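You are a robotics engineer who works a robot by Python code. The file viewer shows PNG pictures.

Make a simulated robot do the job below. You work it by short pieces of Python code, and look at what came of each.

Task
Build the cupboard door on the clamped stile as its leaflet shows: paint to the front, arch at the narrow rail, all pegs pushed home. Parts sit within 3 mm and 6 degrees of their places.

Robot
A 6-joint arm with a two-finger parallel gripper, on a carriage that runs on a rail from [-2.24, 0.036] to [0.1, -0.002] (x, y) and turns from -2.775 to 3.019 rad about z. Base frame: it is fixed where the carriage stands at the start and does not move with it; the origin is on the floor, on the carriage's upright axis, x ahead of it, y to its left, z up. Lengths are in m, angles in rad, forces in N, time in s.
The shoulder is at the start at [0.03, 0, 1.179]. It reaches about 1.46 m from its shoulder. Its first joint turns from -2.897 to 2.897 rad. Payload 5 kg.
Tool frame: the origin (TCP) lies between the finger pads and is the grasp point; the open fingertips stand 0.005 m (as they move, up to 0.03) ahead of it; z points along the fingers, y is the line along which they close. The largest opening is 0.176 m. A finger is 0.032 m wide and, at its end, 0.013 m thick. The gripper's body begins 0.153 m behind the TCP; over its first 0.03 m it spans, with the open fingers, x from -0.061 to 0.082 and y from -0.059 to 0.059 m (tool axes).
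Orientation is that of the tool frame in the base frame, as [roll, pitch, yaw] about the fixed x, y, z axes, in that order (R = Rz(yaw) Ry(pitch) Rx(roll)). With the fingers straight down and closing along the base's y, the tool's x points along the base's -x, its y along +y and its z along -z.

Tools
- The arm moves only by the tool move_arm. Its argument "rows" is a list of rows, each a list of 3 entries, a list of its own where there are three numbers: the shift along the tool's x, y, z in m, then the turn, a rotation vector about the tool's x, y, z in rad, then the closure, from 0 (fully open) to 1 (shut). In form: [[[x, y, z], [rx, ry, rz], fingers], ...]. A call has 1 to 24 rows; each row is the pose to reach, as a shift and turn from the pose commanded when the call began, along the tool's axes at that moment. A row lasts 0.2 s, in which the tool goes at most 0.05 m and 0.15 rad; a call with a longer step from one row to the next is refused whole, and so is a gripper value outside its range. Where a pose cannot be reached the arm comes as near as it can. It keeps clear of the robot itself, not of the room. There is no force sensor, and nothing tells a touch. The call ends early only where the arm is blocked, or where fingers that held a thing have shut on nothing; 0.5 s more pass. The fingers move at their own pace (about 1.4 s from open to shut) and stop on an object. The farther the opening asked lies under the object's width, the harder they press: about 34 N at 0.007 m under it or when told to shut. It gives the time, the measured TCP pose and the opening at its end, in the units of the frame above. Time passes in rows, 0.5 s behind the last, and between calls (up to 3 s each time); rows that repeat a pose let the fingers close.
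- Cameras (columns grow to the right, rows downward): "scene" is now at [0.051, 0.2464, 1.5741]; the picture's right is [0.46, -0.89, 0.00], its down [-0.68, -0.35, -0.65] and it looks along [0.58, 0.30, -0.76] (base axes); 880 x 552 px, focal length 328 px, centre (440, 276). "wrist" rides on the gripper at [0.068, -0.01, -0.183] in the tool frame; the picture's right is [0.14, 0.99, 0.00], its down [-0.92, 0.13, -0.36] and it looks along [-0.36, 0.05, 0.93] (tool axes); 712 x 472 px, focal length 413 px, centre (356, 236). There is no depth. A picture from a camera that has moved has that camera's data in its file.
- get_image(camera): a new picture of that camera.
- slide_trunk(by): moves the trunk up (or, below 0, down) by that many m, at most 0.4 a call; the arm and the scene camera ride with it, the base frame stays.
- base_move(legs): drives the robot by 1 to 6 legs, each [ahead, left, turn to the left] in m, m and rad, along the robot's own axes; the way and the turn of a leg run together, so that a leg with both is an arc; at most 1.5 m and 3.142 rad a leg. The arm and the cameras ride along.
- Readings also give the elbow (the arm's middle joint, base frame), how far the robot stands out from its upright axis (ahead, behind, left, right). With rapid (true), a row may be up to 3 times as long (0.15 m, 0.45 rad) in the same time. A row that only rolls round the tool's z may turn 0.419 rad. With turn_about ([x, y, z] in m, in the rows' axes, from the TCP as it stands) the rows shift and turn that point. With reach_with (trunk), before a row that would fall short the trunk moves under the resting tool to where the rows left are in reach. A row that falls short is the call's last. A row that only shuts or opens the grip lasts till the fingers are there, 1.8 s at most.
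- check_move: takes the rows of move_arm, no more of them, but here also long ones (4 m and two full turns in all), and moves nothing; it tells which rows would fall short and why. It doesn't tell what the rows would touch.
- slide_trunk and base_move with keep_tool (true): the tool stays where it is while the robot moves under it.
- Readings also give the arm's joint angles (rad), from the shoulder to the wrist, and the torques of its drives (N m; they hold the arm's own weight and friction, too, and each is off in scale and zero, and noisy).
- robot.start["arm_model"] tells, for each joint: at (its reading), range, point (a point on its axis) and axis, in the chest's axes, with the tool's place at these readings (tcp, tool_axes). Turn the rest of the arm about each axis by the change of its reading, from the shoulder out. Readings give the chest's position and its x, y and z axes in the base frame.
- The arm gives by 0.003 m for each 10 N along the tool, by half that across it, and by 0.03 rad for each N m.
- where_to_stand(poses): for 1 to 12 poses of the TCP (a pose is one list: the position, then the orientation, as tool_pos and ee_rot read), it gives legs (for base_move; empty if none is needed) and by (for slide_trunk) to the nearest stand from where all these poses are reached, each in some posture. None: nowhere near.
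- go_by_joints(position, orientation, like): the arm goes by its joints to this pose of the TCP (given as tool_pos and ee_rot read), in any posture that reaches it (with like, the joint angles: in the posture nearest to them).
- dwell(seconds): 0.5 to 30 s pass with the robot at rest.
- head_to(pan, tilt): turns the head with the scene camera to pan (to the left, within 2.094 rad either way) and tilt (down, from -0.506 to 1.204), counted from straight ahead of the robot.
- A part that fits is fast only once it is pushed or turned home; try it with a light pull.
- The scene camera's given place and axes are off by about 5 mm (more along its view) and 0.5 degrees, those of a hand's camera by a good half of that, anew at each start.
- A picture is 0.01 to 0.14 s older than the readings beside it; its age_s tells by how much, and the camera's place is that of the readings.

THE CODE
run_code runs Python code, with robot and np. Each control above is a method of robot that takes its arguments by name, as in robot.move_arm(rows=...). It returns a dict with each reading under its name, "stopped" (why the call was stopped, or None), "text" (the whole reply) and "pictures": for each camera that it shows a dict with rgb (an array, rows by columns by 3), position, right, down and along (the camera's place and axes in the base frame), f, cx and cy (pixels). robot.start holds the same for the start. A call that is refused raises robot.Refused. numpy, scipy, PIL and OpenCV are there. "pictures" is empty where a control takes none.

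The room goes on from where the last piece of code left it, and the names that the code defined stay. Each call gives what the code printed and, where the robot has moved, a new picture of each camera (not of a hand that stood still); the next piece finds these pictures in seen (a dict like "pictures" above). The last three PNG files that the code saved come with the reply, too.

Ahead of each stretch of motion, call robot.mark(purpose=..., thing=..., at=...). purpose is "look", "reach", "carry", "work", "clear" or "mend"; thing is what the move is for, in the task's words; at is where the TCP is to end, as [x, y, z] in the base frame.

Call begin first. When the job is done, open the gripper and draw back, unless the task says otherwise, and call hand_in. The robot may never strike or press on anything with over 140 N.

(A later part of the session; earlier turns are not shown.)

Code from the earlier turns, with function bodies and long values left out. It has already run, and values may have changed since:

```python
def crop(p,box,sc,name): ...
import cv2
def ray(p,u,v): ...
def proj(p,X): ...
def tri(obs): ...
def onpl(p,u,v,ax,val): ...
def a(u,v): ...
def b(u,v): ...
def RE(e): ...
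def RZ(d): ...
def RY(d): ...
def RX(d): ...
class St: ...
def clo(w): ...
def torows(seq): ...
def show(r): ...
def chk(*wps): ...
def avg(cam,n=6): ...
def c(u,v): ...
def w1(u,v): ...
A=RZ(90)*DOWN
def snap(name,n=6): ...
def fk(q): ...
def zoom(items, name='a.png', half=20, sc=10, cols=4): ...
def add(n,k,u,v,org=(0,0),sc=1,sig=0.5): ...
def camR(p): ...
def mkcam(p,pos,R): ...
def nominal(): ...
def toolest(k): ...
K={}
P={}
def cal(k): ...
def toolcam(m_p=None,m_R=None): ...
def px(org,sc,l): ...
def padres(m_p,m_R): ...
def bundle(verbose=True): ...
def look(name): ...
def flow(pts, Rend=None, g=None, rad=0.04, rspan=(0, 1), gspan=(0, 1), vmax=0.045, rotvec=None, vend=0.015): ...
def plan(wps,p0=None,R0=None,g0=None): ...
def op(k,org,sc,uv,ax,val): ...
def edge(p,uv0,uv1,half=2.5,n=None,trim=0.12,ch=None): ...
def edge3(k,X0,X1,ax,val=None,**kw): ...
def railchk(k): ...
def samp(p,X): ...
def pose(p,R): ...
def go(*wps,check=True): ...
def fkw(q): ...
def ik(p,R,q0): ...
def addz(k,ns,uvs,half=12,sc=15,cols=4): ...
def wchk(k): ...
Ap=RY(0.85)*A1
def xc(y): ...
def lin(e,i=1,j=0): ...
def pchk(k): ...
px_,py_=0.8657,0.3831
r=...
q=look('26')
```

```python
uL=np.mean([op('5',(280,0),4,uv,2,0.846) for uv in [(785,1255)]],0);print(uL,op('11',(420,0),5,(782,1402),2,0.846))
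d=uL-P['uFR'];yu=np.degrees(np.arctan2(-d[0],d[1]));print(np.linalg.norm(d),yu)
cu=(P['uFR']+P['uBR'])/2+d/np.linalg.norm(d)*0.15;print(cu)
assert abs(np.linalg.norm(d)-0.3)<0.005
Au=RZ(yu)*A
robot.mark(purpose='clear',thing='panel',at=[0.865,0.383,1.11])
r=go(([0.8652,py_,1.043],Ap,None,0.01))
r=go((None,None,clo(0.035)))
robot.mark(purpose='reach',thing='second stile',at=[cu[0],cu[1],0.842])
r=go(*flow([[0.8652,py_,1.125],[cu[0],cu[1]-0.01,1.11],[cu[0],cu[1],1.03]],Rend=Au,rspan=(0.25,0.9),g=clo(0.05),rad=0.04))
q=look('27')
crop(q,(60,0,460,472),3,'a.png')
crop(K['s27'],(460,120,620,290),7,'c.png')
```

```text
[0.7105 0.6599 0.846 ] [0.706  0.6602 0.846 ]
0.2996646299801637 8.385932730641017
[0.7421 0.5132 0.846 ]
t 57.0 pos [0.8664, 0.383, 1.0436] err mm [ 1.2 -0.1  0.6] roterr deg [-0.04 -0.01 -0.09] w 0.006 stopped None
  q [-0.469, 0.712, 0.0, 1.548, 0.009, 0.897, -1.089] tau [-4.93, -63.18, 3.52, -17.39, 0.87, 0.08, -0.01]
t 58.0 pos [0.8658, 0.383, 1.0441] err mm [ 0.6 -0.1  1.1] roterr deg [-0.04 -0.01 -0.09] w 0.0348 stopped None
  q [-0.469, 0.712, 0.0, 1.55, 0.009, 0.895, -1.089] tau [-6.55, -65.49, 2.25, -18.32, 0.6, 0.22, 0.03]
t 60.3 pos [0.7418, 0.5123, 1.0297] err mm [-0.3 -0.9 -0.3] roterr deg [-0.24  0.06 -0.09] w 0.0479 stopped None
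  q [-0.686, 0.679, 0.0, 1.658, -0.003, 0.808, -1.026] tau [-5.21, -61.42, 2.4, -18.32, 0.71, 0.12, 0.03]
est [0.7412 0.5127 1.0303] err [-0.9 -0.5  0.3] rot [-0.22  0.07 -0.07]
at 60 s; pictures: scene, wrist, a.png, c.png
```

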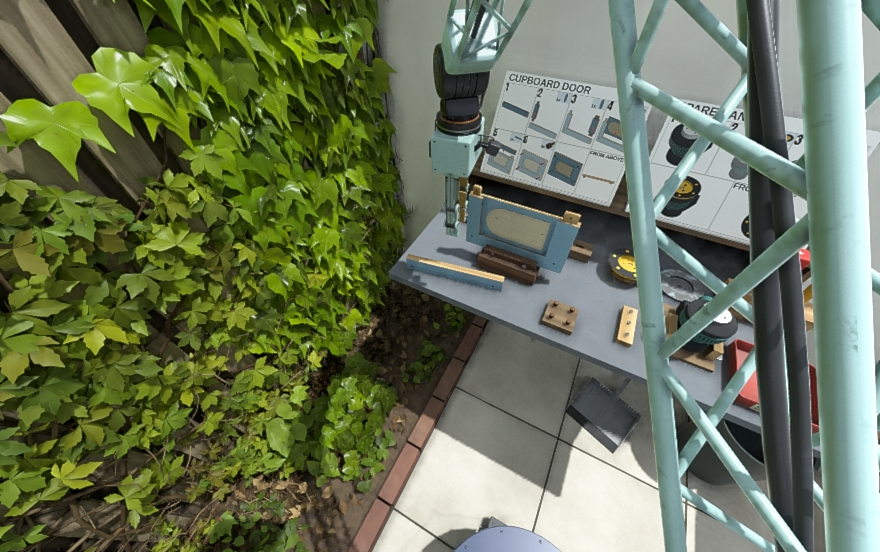

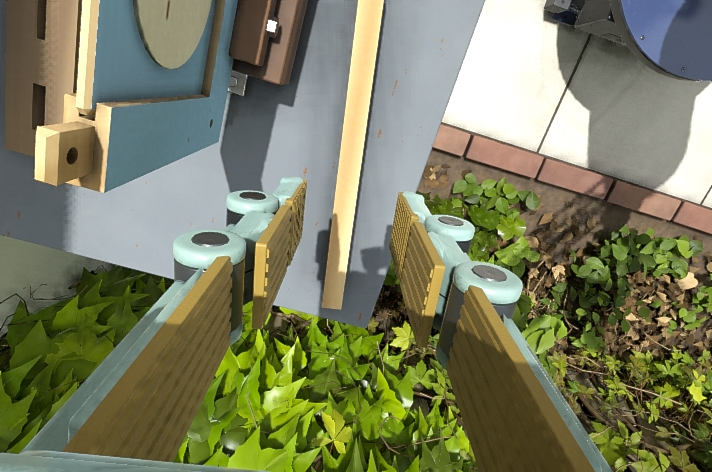

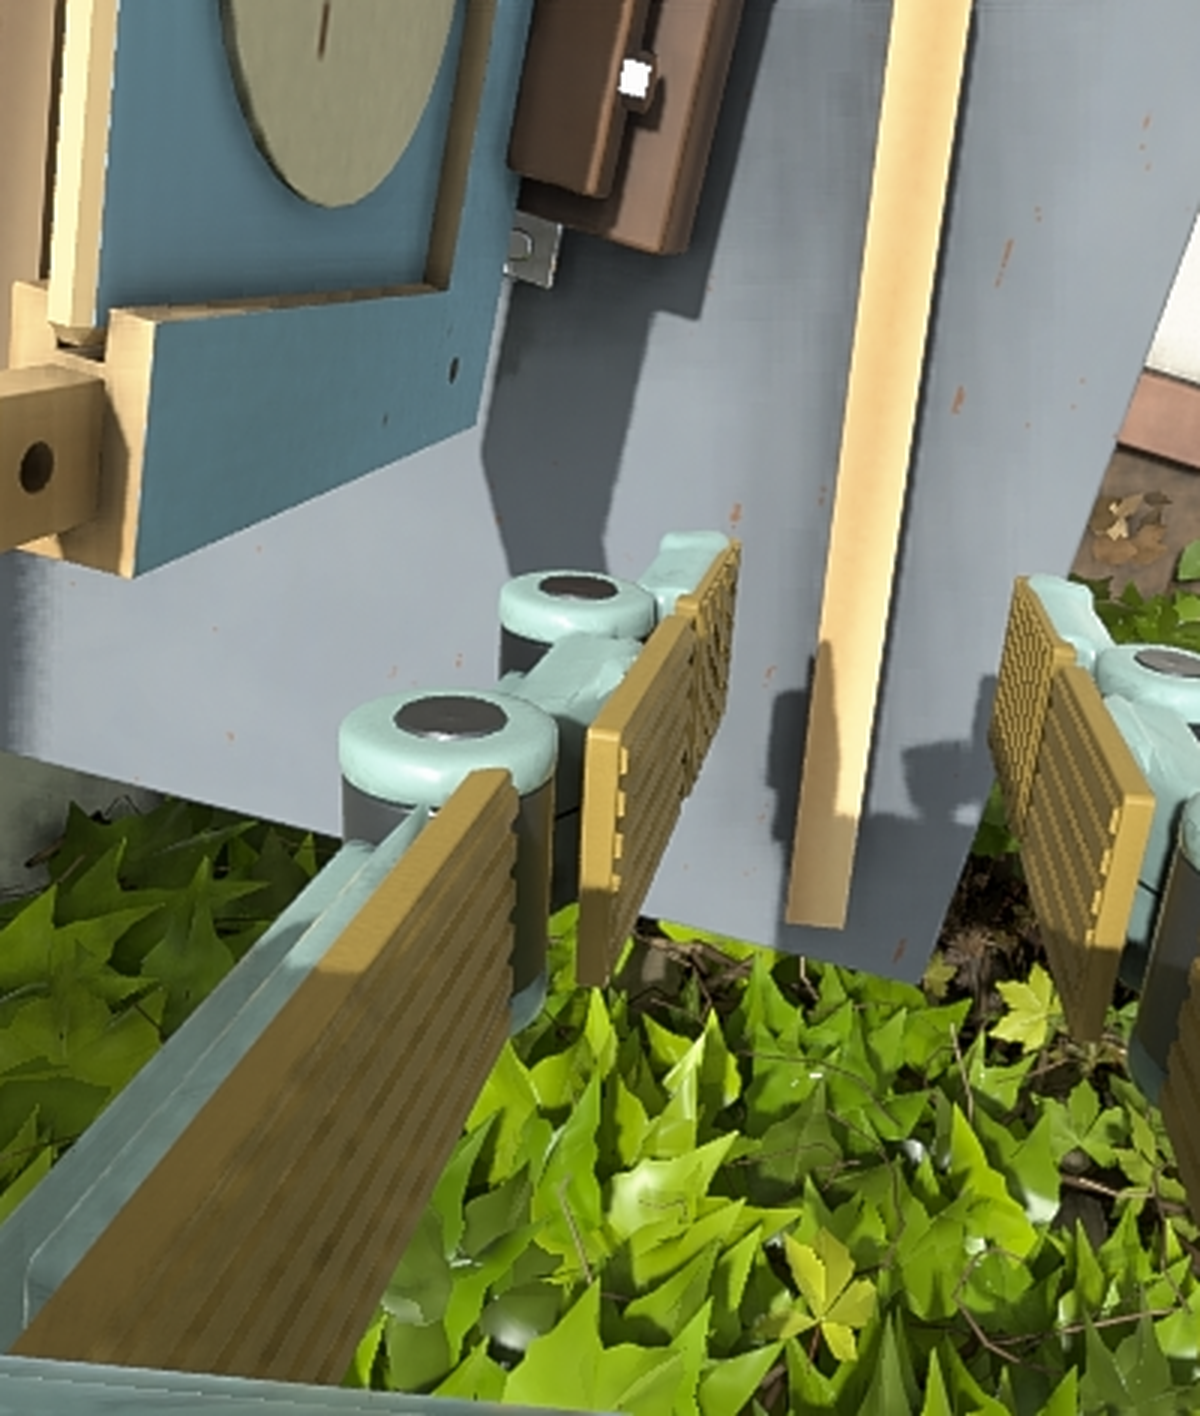

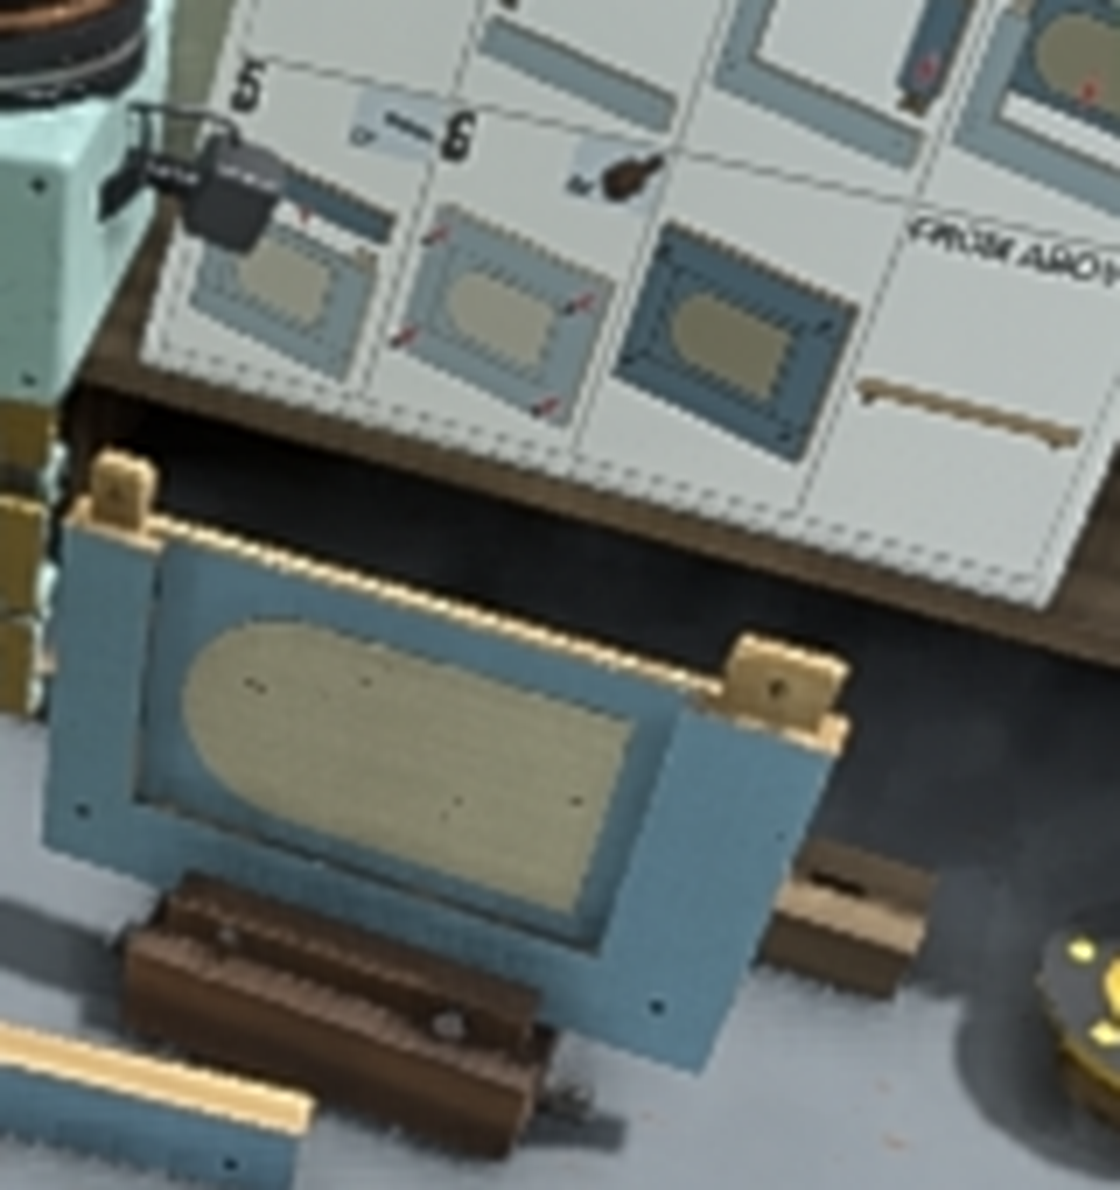

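```python
k='27'
eL=[op(k,(60,0),3,uv,2,0.846) for uv in [(786,922),(845,930)]];eN=[op(k,(60,0),3,uv,2,0.846) for uv in [(893,0),(972,0)]]
print(eL,eN);d=np.mean(eL,0)-np.mean(eN,0);yu2=np.degrees(np.arctan2(-d[0],d[1]));cu2=np.mean(eL,0)-0.15*d/np.linalg.norm(d);print(yu2,cu2)
print('rail top',[op(k,(60,0),3,uv,2,1.0265) for uv in [(157,322),(135,578),(14,282)]],'bottom',op(k,(60,0),3,(447,290),2,0.8965))
print(P['jw'],op(k,(60,0),3,(590,195),2,P['jw'][2]),P['cl'],op(k,(60,0),3,(662,253),2,P['cl'][2]))
assert abs(yu2-yu)<1 and np.linalg.norm(cu2-cu)<0.004
Au=RZ(yu2)*A;pu=np.array([cu2[0]+0.0005,cu2[1],0.843])
r=go(*flow([pu+[0,0,0.06],pu],Rend=Au,g=clo(0.04),vend=0.01))
q=look('28')
r=go((None,None,1.0))
q=look('29')
crop(K['28'],(270,0,430,472),3,'a.png')
crop(K['29'],(270,0,430,472),3,'b.png')
```

```text
[array([0.7291, 0.6646, 0.846 ]), array([0.709 , 0.6621, 0.846 ])] [array([0.7709, 0.3893, 0.846 ]), array([0.751 , 0.3836, 0.846 ])]
8.607365080529078 [0.7415 0.5151 0.846 ]
rail top [array([0.8556, 0.4873, 1.0265]), array([0.8559, 0.5272, 1.0265]), array([0.8758, 0.4873, 1.0265])] bottom [0.8562 0.4872 0.8965]
[0.8312 0.4556 0.8701] [0.8327 0.4572 0.8701] [0.8157 0.4658 0.8514] [0.8149 0.4668 0.8514]
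t 62.2 pos [0.7412, 0.5148, 0.8416] err mm [-0.8 -0.3 -1.4] roterr deg [-0.29 -0.01  0.2 ] w 0.0396 stopped None
  q [-0.689, 0.887, 0.0, 1.709, -0.009, 0.548, -1.026] tau [-5.17, -67.74, 3.38, -12.13, 0.58, 0.11, -0.1]
est [0.7415 0.5145 0.842 ] err [-0.5 -0.6 -1. ] rot [-0.29 -0.02  0.18]
t 63.0 pos [0.7412, 0.5148, 0.8416] err mm [-0.8 -0.3 -1.4] roterr deg [-0.21 -0.12  0.2 ] w 0.0199 stopped None
  q [-0.689, 0.887, 0.0, 1.71, -0.009, 0.545, -1.028] tau [-5.73, -66.62, 2.24, -12.85, 0.57, 0.17, -0.01]
est [0.7416 0.5145 0.842 ] err [-0.4 -0.6 -1. ] rot [-0.23 -0.11  0.2 ]
at 63 s; pictures: scene, wrist, a.png, b.png
```

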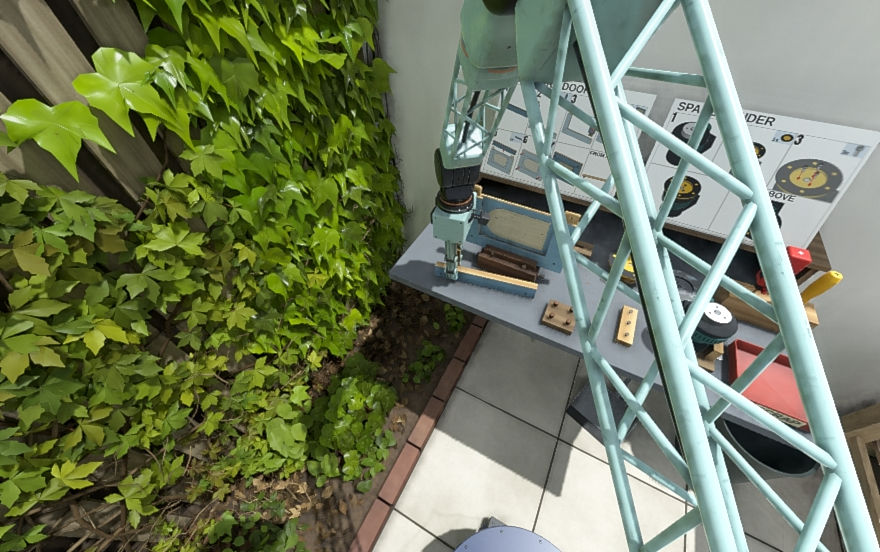

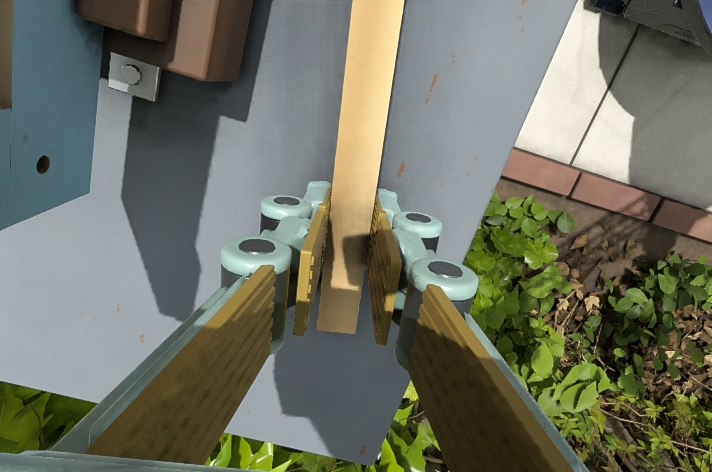

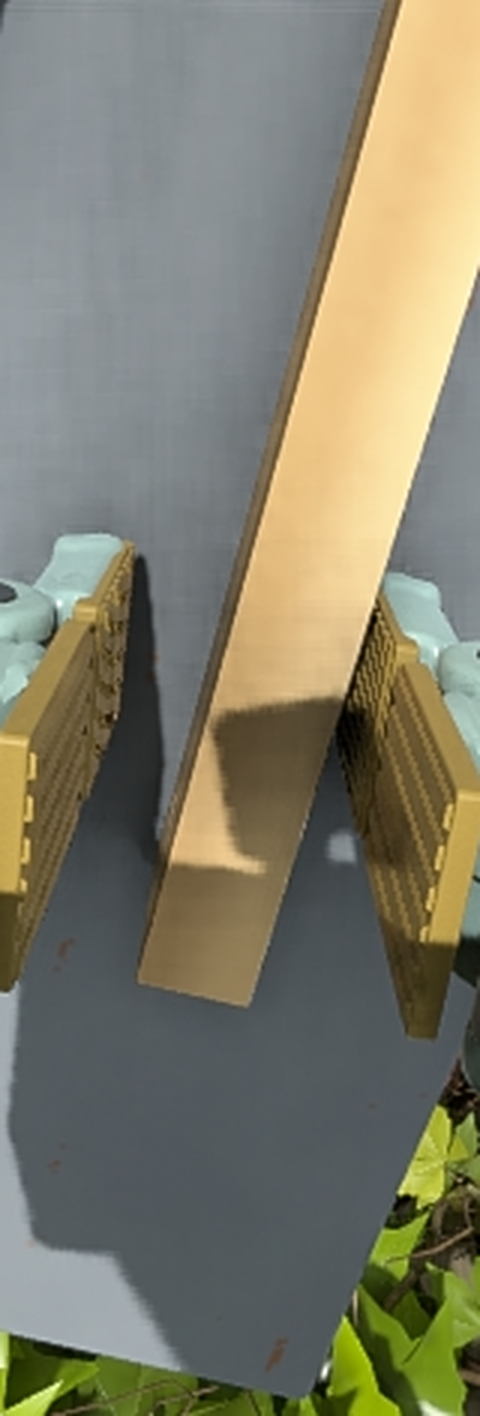

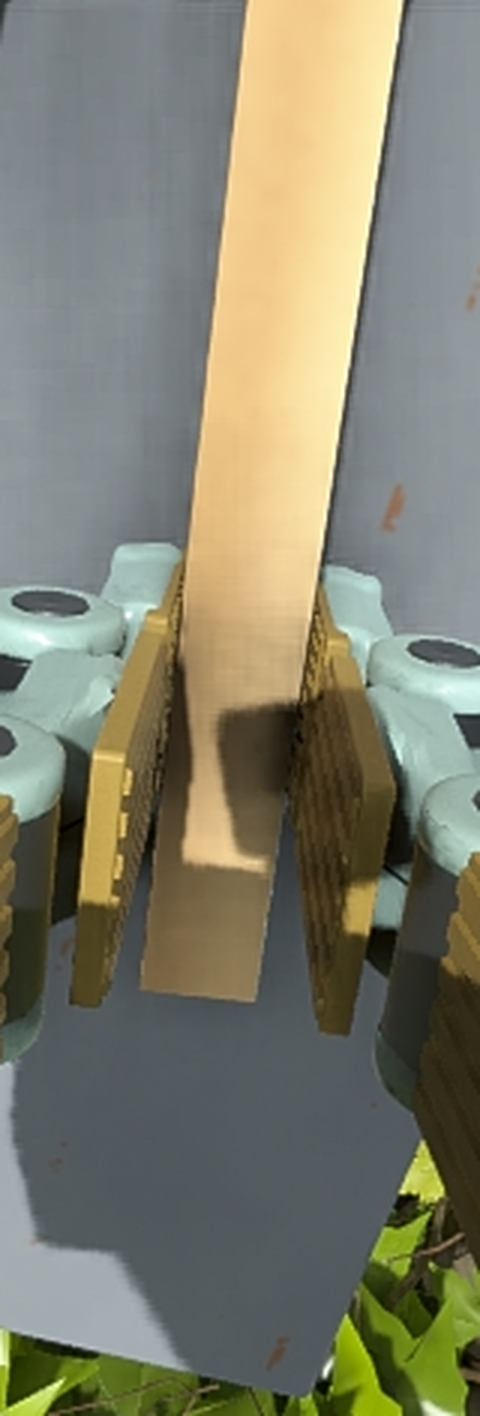

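```python
def ustile(k,far,near,z=0.846,org=(270,0),sc=3):
    eL=[op(k,org,sc,uv,2,z) for uv in far];eN=[op(k,org,sc,uv,2,z) for uv in near]
    d=np.mean(eL,0)-np.mean(eN,0);y=np.degrees(np.arctan2(-d[0],d[1]));c_=np.mean(eL,0)-0.15*d/np.linalg.norm(d)
    print(k,'end',np.mean(eL,0),'w',np.linalg.norm(eL[0]-eL[1]),'yaw',y,'centre',c_);return y,c_
ustile('28',[(139,981),(250,1008)],[(403,0),(565,0)])
yu3,cu3=ustile('29',[(141,989),(256,1003)],[(247,0),(404,0)])
crop(K['s28'],(380,150,660,360),5,'a.png');crop(K['s29'],(380,150,660,360),5,'b.png');crop(K['s27'],(380,150,660,360),5,'c.png')
```

```text
28 end [0.7334 0.5677 0.846 ] w 0.01963474213121951 yaw 1.5964350432437662 centre [0.7376 0.4178 0.846 ]
29 end [0.7327 0.5678 0.846 ] w 0.019820126717725744 yaw 9.394896284367304 centre [0.7572 0.4199 0.846 ]
at 63 s; pictures: a.png, b.png, c.png
```

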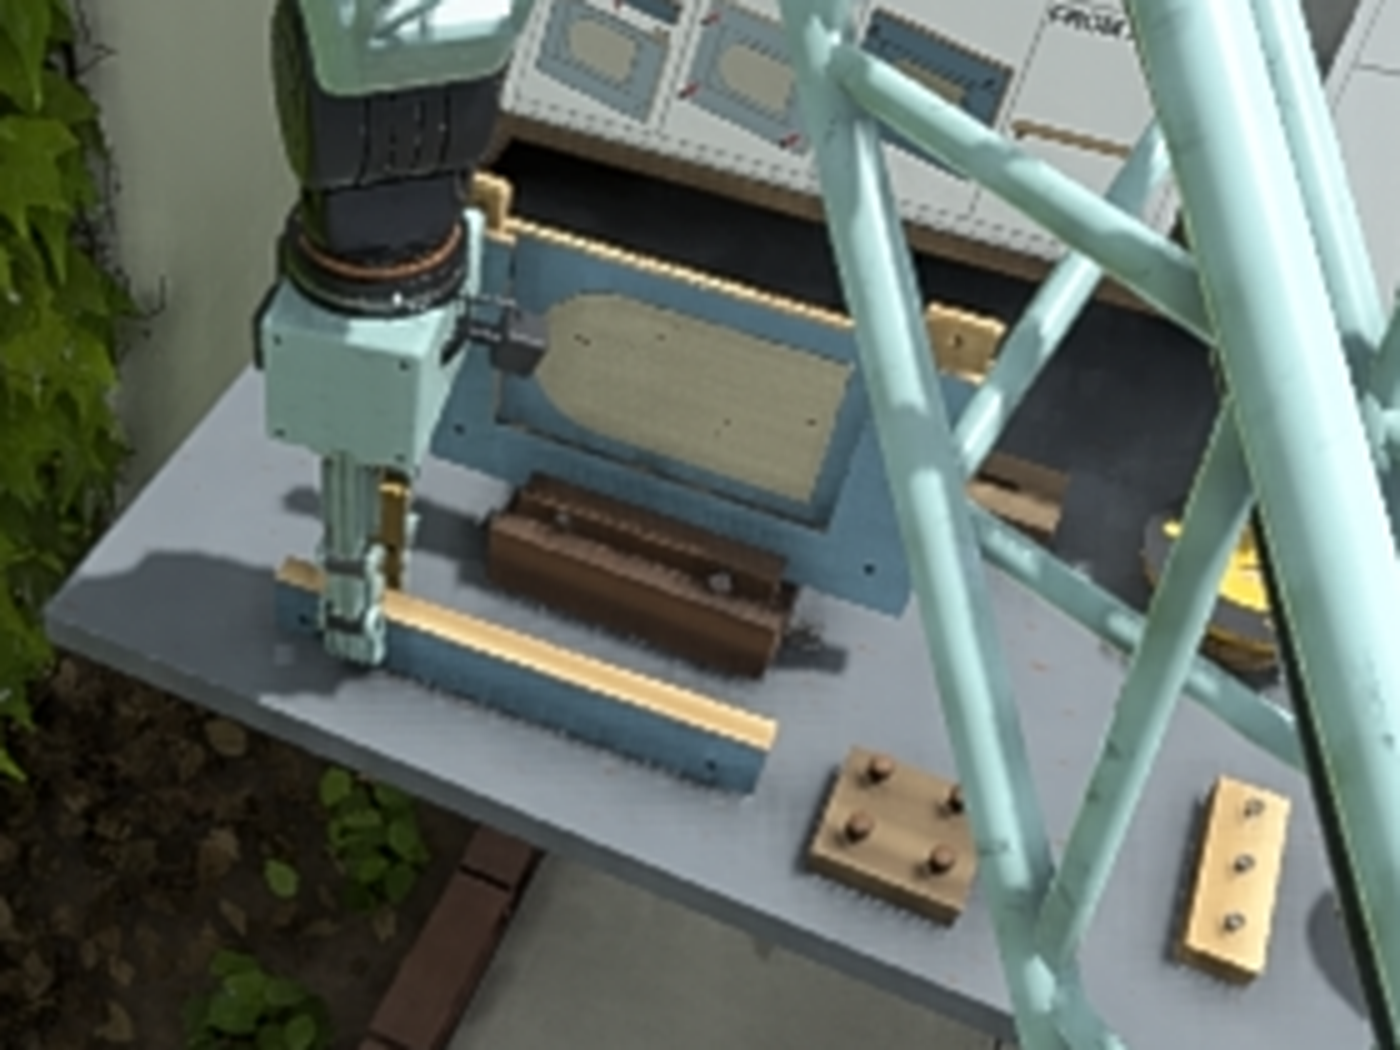

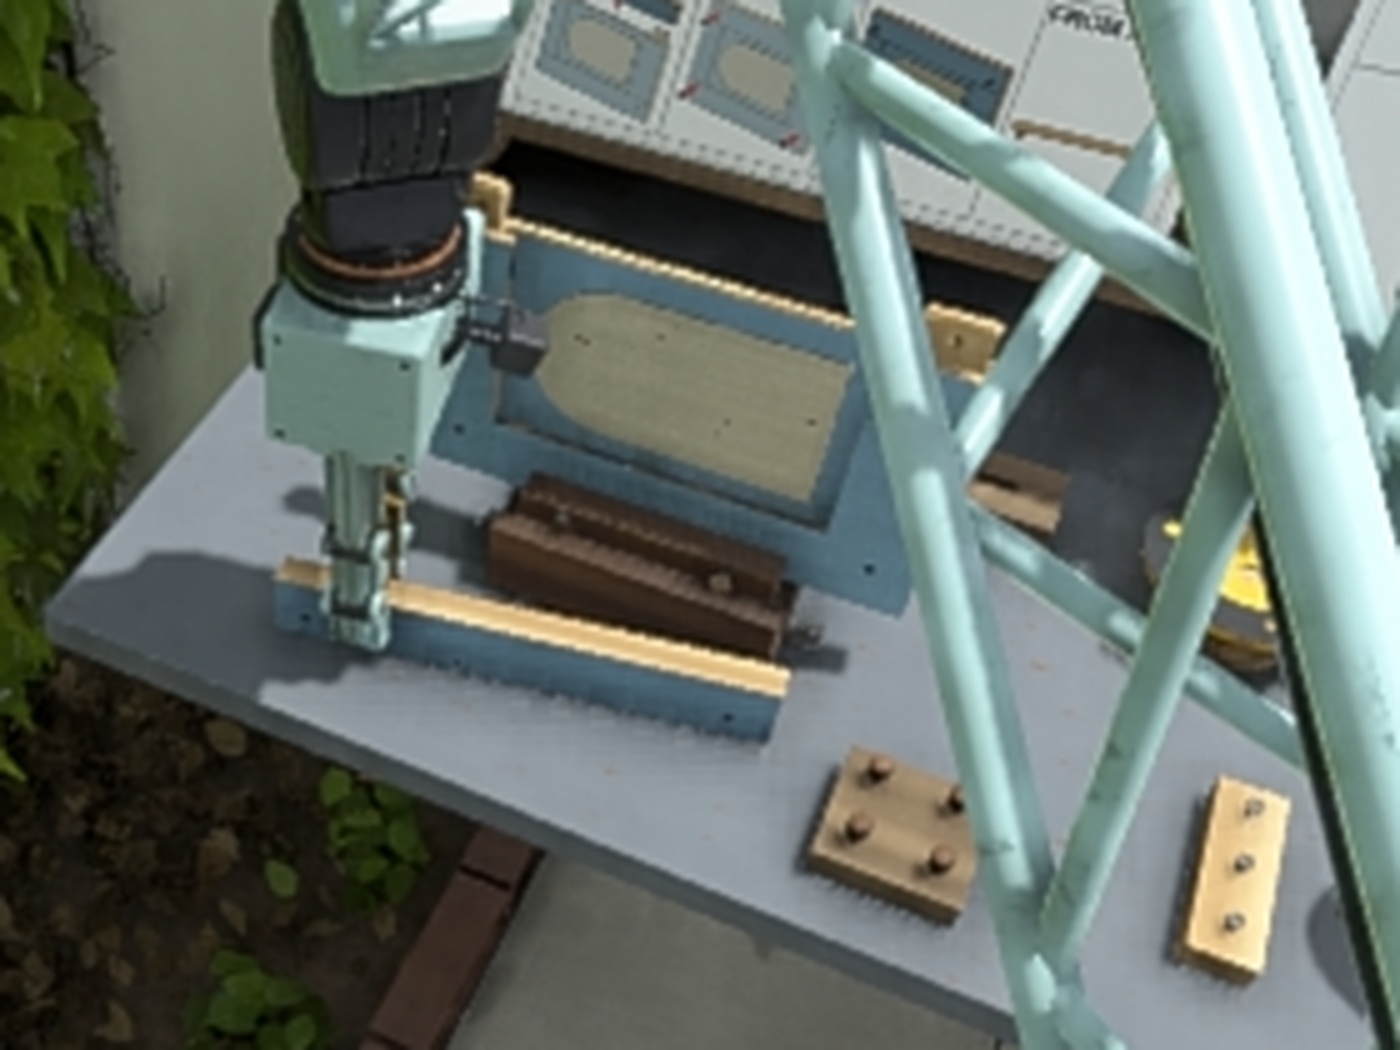

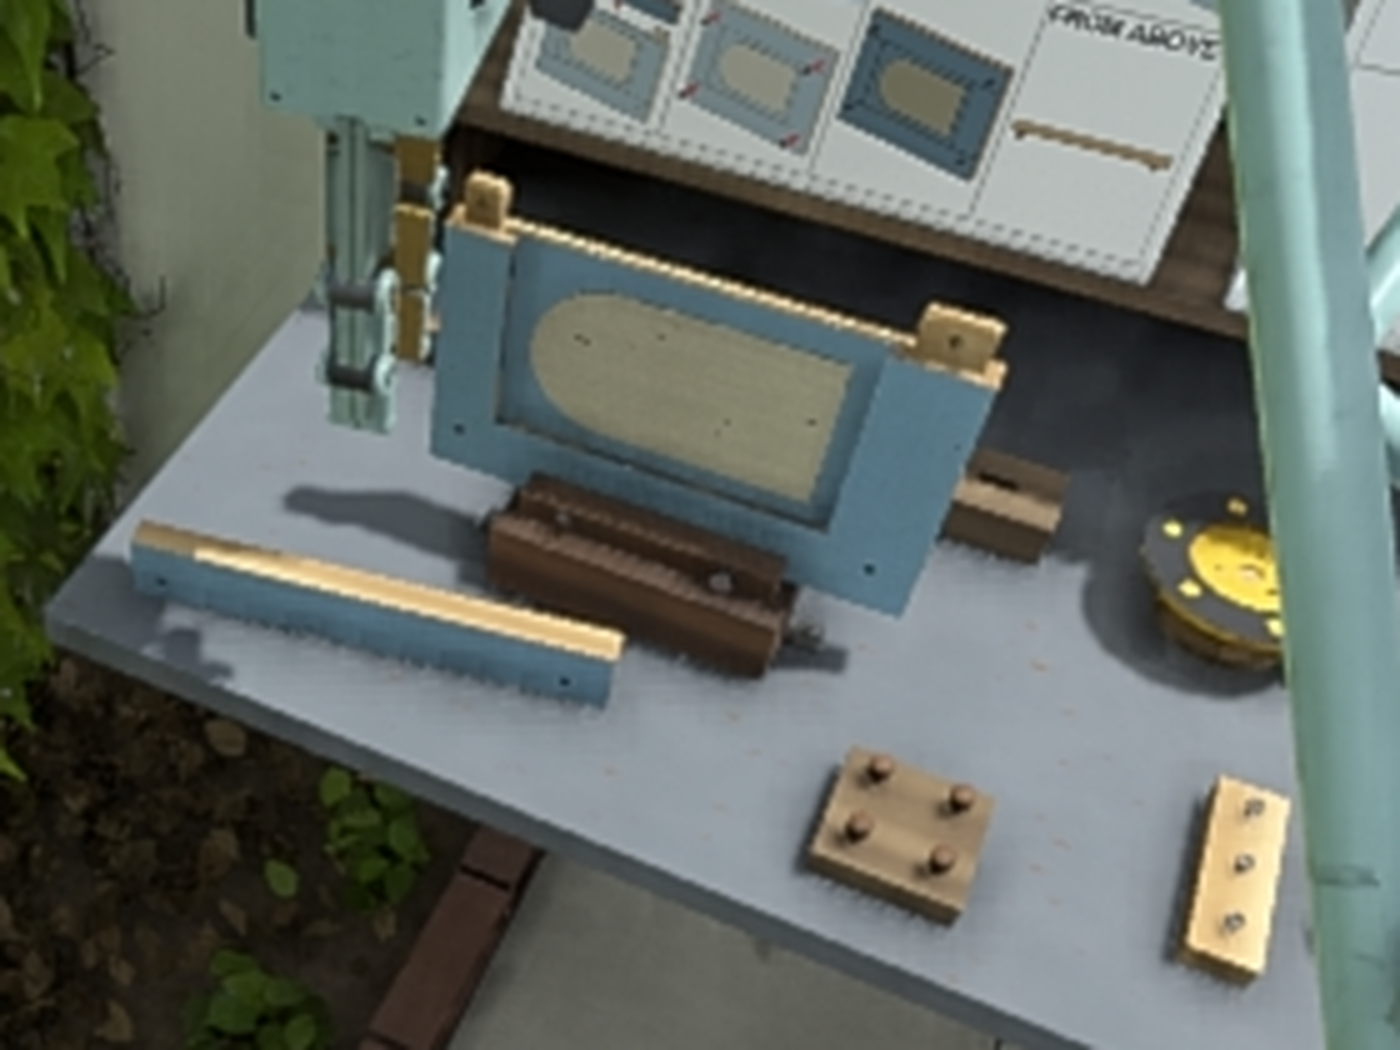

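```python
pu=np.array([cu3[0]+0.0005,cu3[1],0.843]);Au=RZ(yu3-0.5)*A
robot.mark(purpose='mend',thing='second stile',at=pu.tolist())
r=go((None,None,clo(0.034)))
r=go(*flow([pu],Rend=Au,vmax=0.03,vend=0.01))
q=look('30')
crop(K['30'],(270,0,430,472),3,'a.png')
```

```text
t 63.8 pos [0.7412, 0.5148, 0.8416] err mm [-0.8 -0.3 -1.4] roterr deg [-0.21 -0.12  0.2 ] w 0.034 stopped None
  q [-0.689, 0.887, 0.0, 1.71, -0.009, 0.546, -1.028] tau [-5.42, -68.26, 2.31, -12.92, 0.49, 0.19, 0.04]
t 65.3 pos [0.7586, 0.419, 0.8424] err mm [ 0.9 -0.9 -0.6] roterr deg [ 0.02 -0.15 -0.08] w 0.034 stopped None
  q [-0.579, 0.848, 0.0, 1.824, -0.002, 0.468, -1.145] tau [-5.3, -64.17, 2.98, -11.98, 0.74, 0.02, -0.02]
est [0.7585 0.4196 0.8427] err [ 0.8 -0.3 -0.3] rot [ 0.02 -0.14 -0.03]
at 65 s; pictures: scene, wrist, a.png
```

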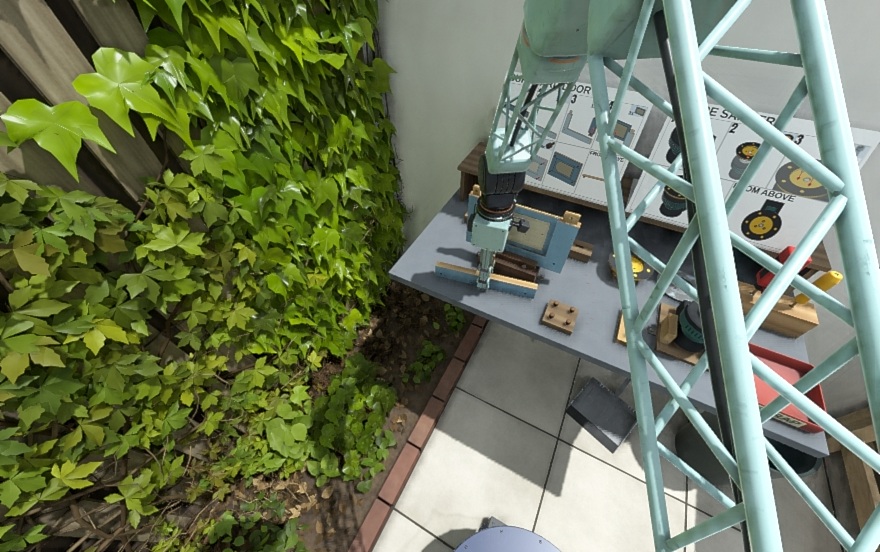

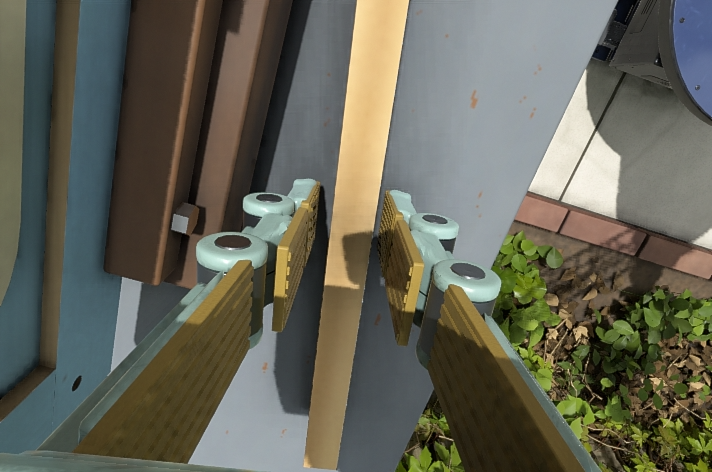

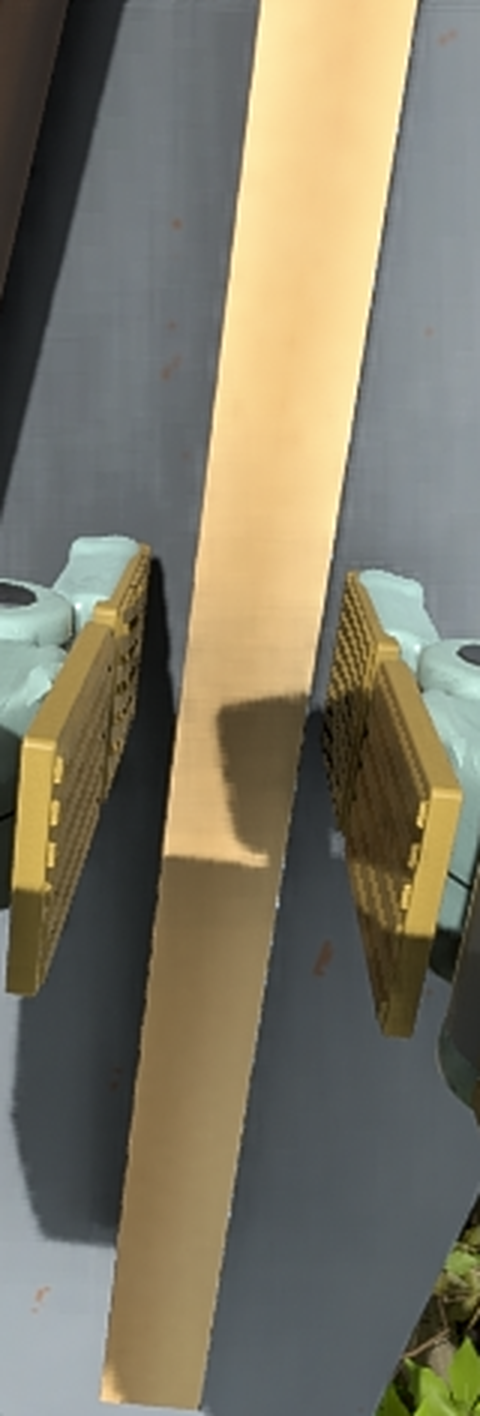

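```python
ustile('30',[(101,1401),(200,1410)],[(261,0),(418,0)])
r=go((None,None,1.0))
q=look('31')
assert 0.018<r['grip_width']<0.022
robot.mark(purpose='carry',thing='second stile',at=[0.8647,0.3758,1.068])
Au2=RZ(-1.3)*A
r=go(*flow([[pu[0],pu[1],1.135],[0.8650,0.3755,1.135],[0.8650,0.3755,1.106]],Rend=Au2,rspan=(0.15,0.7),rad=0.04,vend=0.01))
q=look('32')
crop(q,(270,0,430,472),3,'a.png')
crop(K['s32'],(460,120,620,290),7,'c.png')
```

```text
30 end [0.7328 0.5684 0.846 ] w 0.01979767118199903 yaw 9.237268578029056 centre [0.7569 0.4203 0.846 ]
t 66.0 pos [0.7586, 0.4191, 0.8424] err mm [ 0.9 -0.8 -0.6] roterr deg [-0.08 -0.22  0.09] w 0.02 stopped None
  q [-0.579, 0.848, 0.0, 1.822, -0.003, 0.469, -1.143] tau [-5.74, -64.47, 1.85, -12.72, 0.6, 0.08, 0.05]
est [0.7585 0.4196 0.8427] err [ 0.8 -0.3 -0.3] rot [-0.06 -0.18  0.07]
t 68.9 pos [0.8644, 0.3742, 1.1078] err mm [-0.6 -1.3  1.8] roterr deg [-0.06 -0.26 -0.03] w 0.02 stopped None
  q [-0.464, 0.649, 0.0, 1.525, -0.003, 0.967, -1.079] tau [-5.74, -62.97, 3.9, -19.02, 0.72, -0.13, 0.02]
est [0.8652 0.3747 1.107 ] err [ 0.2 -0.8  1. ] rot [-0.09 -0.21 -0.05]
at 69 s; pictures: scene, wrist, a.png, c.png
```

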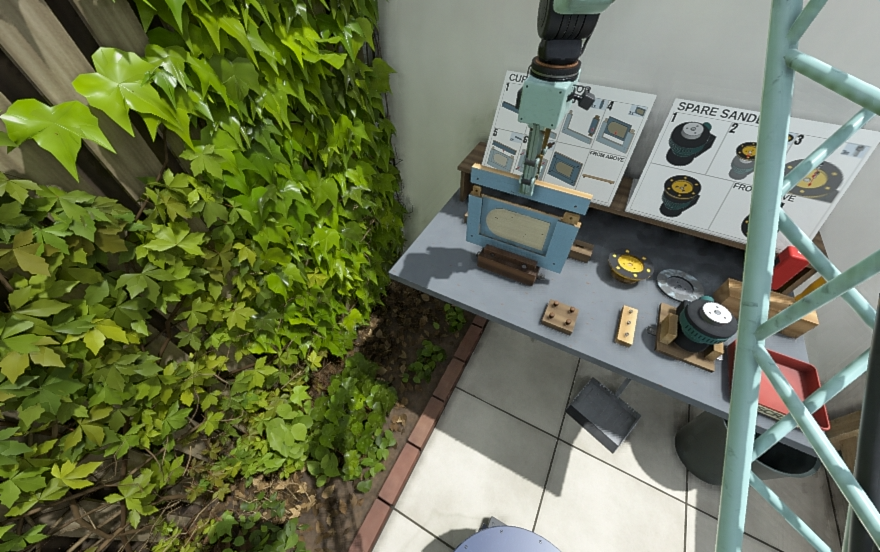

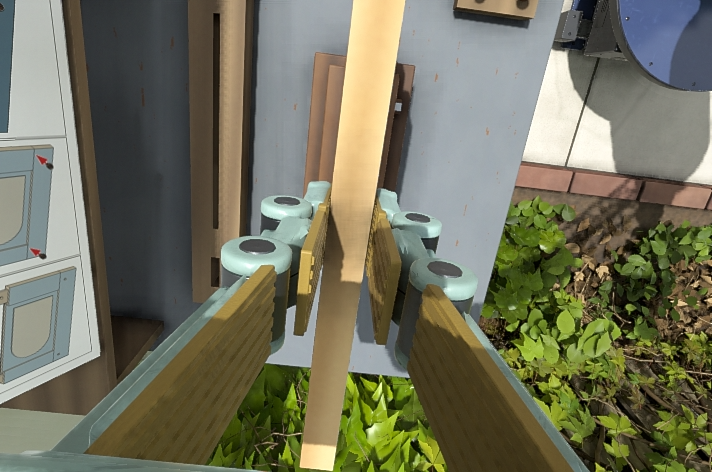

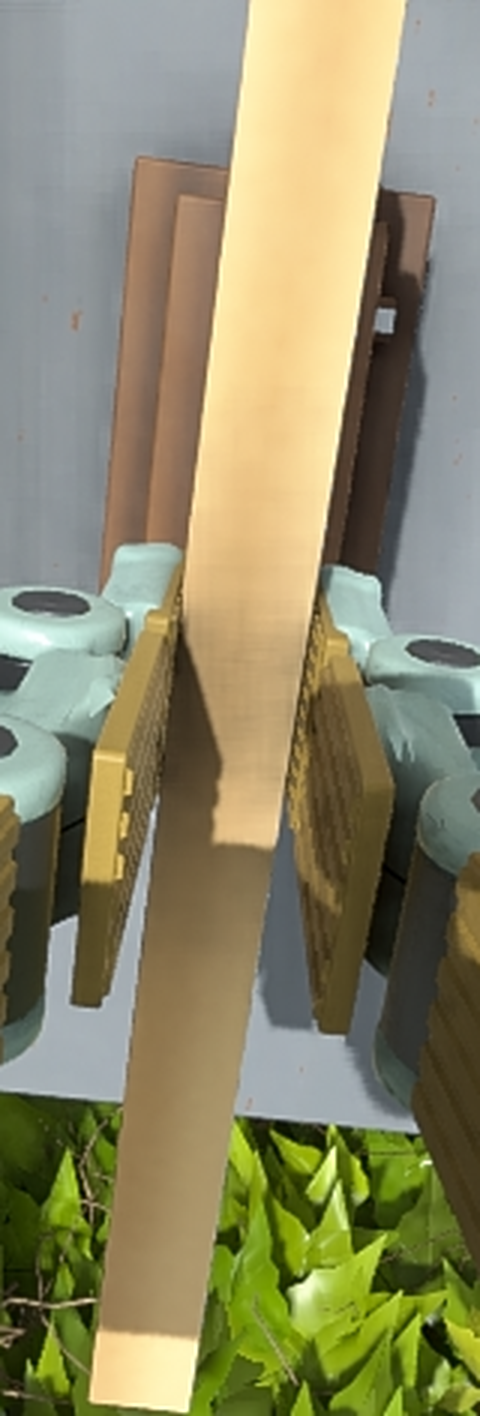

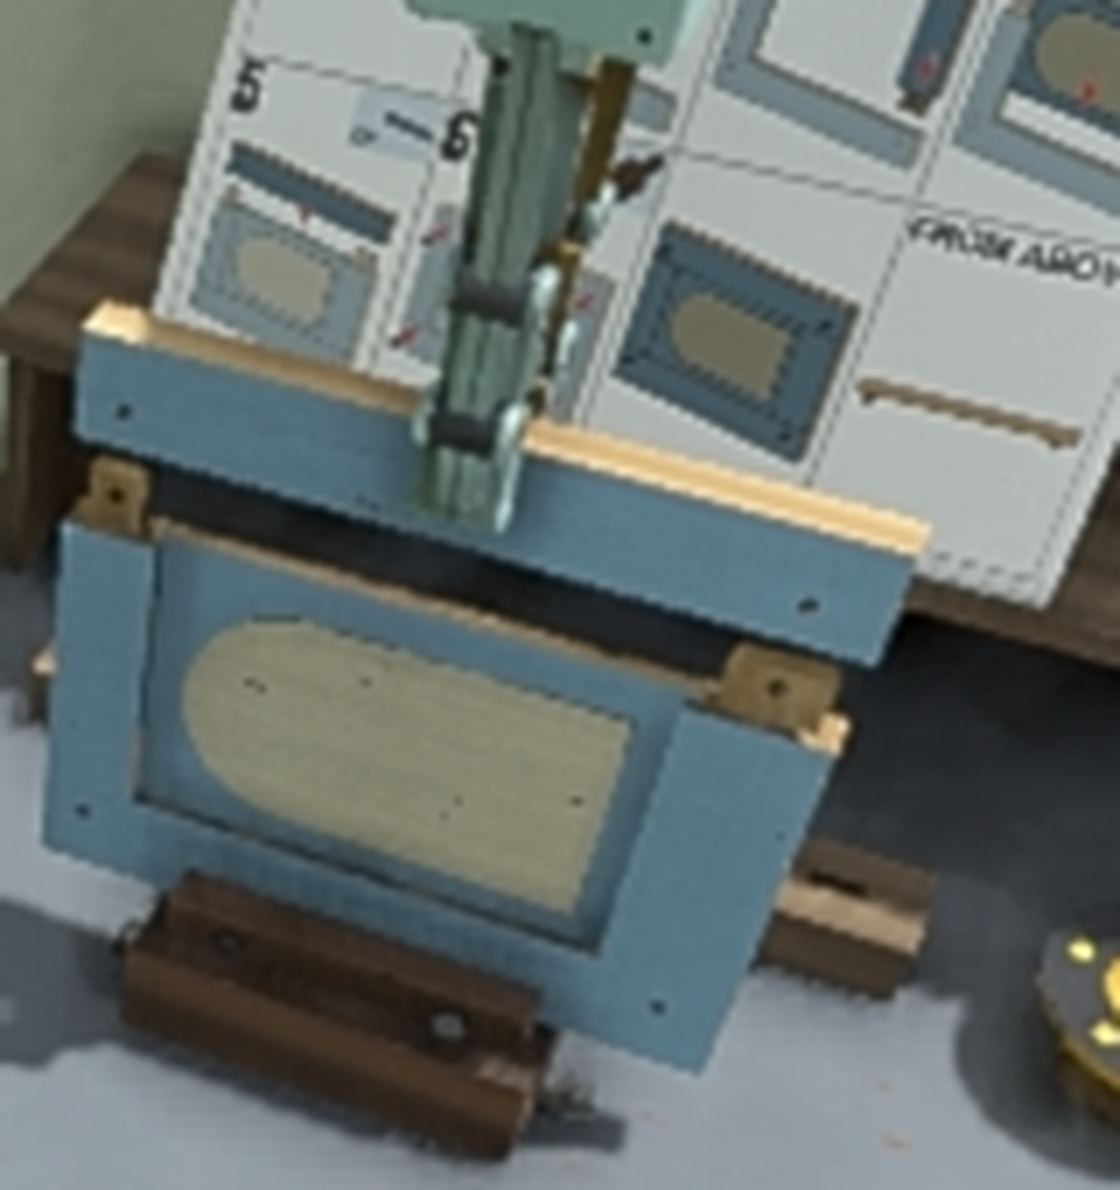

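```python
def ortho(k,X,h=0.012,res=0.0003,axes=((1,0,0),(0,1,0))):
    g=np.arange(-h,h+1e-9,res);a_,b_=np.meshgrid(g,g)
    return samp(K[k],np.array(X)+a_[...,None]*np.array(axes[0])+b_[...,None]*np.array(axes[1])).astype(np.float32)
def shift(k,ref,X,h=0.008,m=0.0042,**kw):
    a_=ortho(ref,X,h,**kw);b_=ortho(k,X,h+m,**kw)
    f=lambda im:np.log(im+8)
    rr=cv2.matchTemplate(f(b_),f(a_),cv2.TM_CCOEFF_NORMED);j,i=np.unravel_index(rr.argmax(),rr.shape)
    return np.array([i*0.3-m*1e3,j*0.3-m*1e3]).round(1),round(float(rr.max()),2)
for k in('24','26','32'):
    print(k,[(n,*shift(k,ref,P[n])) for n,ref in(('clBR','17'),('clR','17'),('t13','17'),('bk11','17'),('bk01','17'))])
def uchk(k):
    z=K[k]['tp'][2]+0.0033
    ustile(k,[(90,1404),(190,1412)],[(250,0),(406,0)],z=z)
    ks='s'+k;ch=(-1,0,1);m=lambda *a_,**kw:np.median(edge3(ks,*a_,0,ch=ch,half=1.5,**kw),0)
    print('rails',[m([xc(y)-.01,y,.985],[xc(y)-.01,y,1.025])[1].round(4) for y in(.526,.226)],'lower',[m([xc(y)-.01,y,.853],[xc(y)-.01,y,.9])[1].round(4) for y in(.526,.226)],'upper',[m([xc(y)-.01,y,z-.044],[xc(y)-.01,y,z-.001])[1].round(4) for y in(.526,.226)])
    print('top z',[m([xc(y)-.01,y-.02,z],[xc(y)-.01,y+.02,z])[2].round(4) for y in(.504,.25)],'rail top',[m([xc(y)-.01,y-.018,1.0265],[xc(y)-.01,y+.018,1.0265])[2].round(4) for y in(.506,.25)],z)
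uchk('32')
print('narrow rail in 26');crop(K['26'],(290,340,370,472),8,'a.png')
ns=['clBR','clR','bk11','bk01'];zoom([(K['32'],*proj(K['32'],P[n]),n) for n in ns],'b.png',half=12,sc=15)
```

```text
24 [('clBR', array([0.9, 0. ]), 0.98), ('clR', array([1.2, 0. ]), 0.98), ('t13', array([ 1.2, -0.3]), 0.97), ('bk11', array([ 0.6, -0.3]), 0.97), ('bk01', array([ 0. , -0.3]), 0.96)]
26 [('clBR', array([0.6, 0. ]), 0.98), ('clR', array([0.9, 0. ]), 0.99), ('t13', array([ 0.9, -0.3]), 0.98), ('bk11', array([4.2, 4.2]), 0.18), ('bk01', array([ 0.6, -4.2]), 0.77)]
32 [('clBR', array([-0.6,  0.6]), 0.98), ('clR', array([0. , 0.3]), 0.98), ('t13', array([-0.3,  0. ]), 0.98), ('bk11', array([-0.3,  0. ]), 0.98), ('bk01', array([-0.9,  0. ]), 0.97)]
32 end [0.8684 0.5264 1.1103] w 0.01996335203627226 yaw -1.1031107642747315 centre [0.8655 0.3764 1.1103]
rails [np.float64(0.528), np.float64(0.2247)] lower [np.float64(0.5259), np.float64(0.2257)] upper [np.float64(0.5267), np.float64(0.2244)]
top z [np.float64(1.1115), np.float64(1.112)] rail top [np.float64(1.027), np.float64(1.0285)] 1.1102629073192776
narrow rail in 26
at 69 s; pictures: a.png, b.png
```

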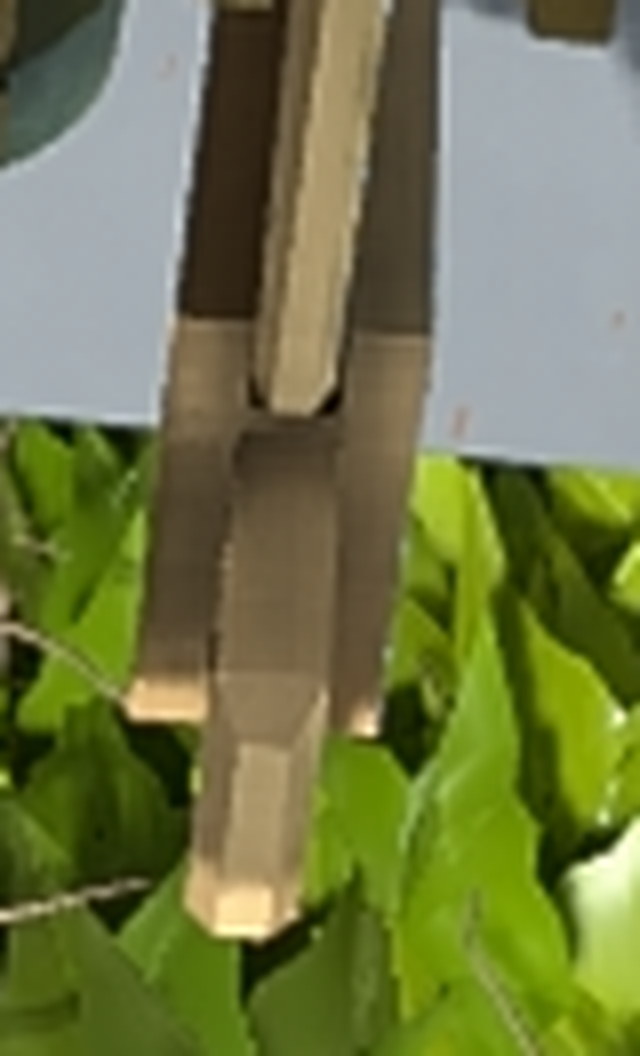

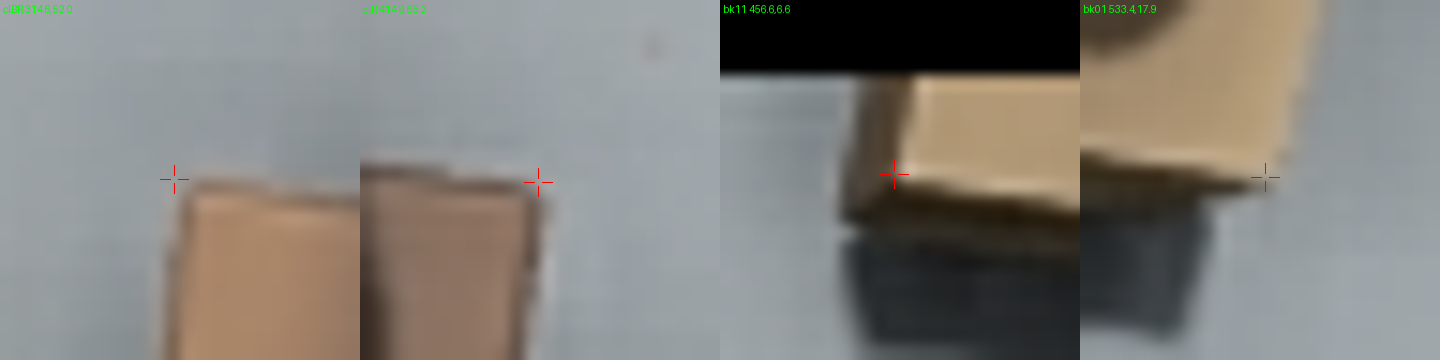

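```python
print('narrow top',np.mean([op('26',(290,340),8,uv,2,1.0265) for uv in [(178,315),(432,336)]],0))
Au3=RY(0.15)*RZ(-1.1)*A
r=go(([0.8637,0.3755,1.100],Au3,None,0.004))
q=look('33');uchk('33')
print([(n,*shift('33','17',P[n])) for n in('clBR','clR','t13')])
crop(K['s33'],(460,120,620,290),7,'c.png')
```

```text
narrow top [0.8666 0.4864 1.0265]
t 69.7 pos [0.8643, 0.3742, 1.1013] err mm [ 0.6 -1.3  1.3] roterr deg [-0.18 -0.29 -0.23] w 0.02 stopped None
  q [-0.466, 0.653, 0.0, 1.531, -0.003, 0.958, -1.079] tau [-6.87, -62.98, 2.51, -19.88, 0.59, 0.07, -0.05]
est [0.8647 0.3745 1.1014] err [ 1.  -1.   1.4] rot [-0.17 -0.3  -0.26]
33 end [0.8678 0.5259 1.1047] w 0.01994071479675818 yaw -1.1195535167595039 centre [0.8649 0.3759 1.1047]
rails [np.float64(0.528), np.float64(0.2248)] lower [np.float64(0.5255), np.float64(0.2257)] upper [np.float64(0.5278), np.float64(0.2248)]
top z [np.float64(1.1044), np.float64(1.1051)] rail top [np.float64(1.0269), np.float64(1.0285)] 1.1047176676846235
[('clBR', array([ 0.3, -0.9]), 0.98), ('clR', array([ 0.3, -1.2]), 0.99), ('t13', array([ 0.3, -1.5]), 0.98)]
at 70 s; pictures: scene, wrist, c.png
```

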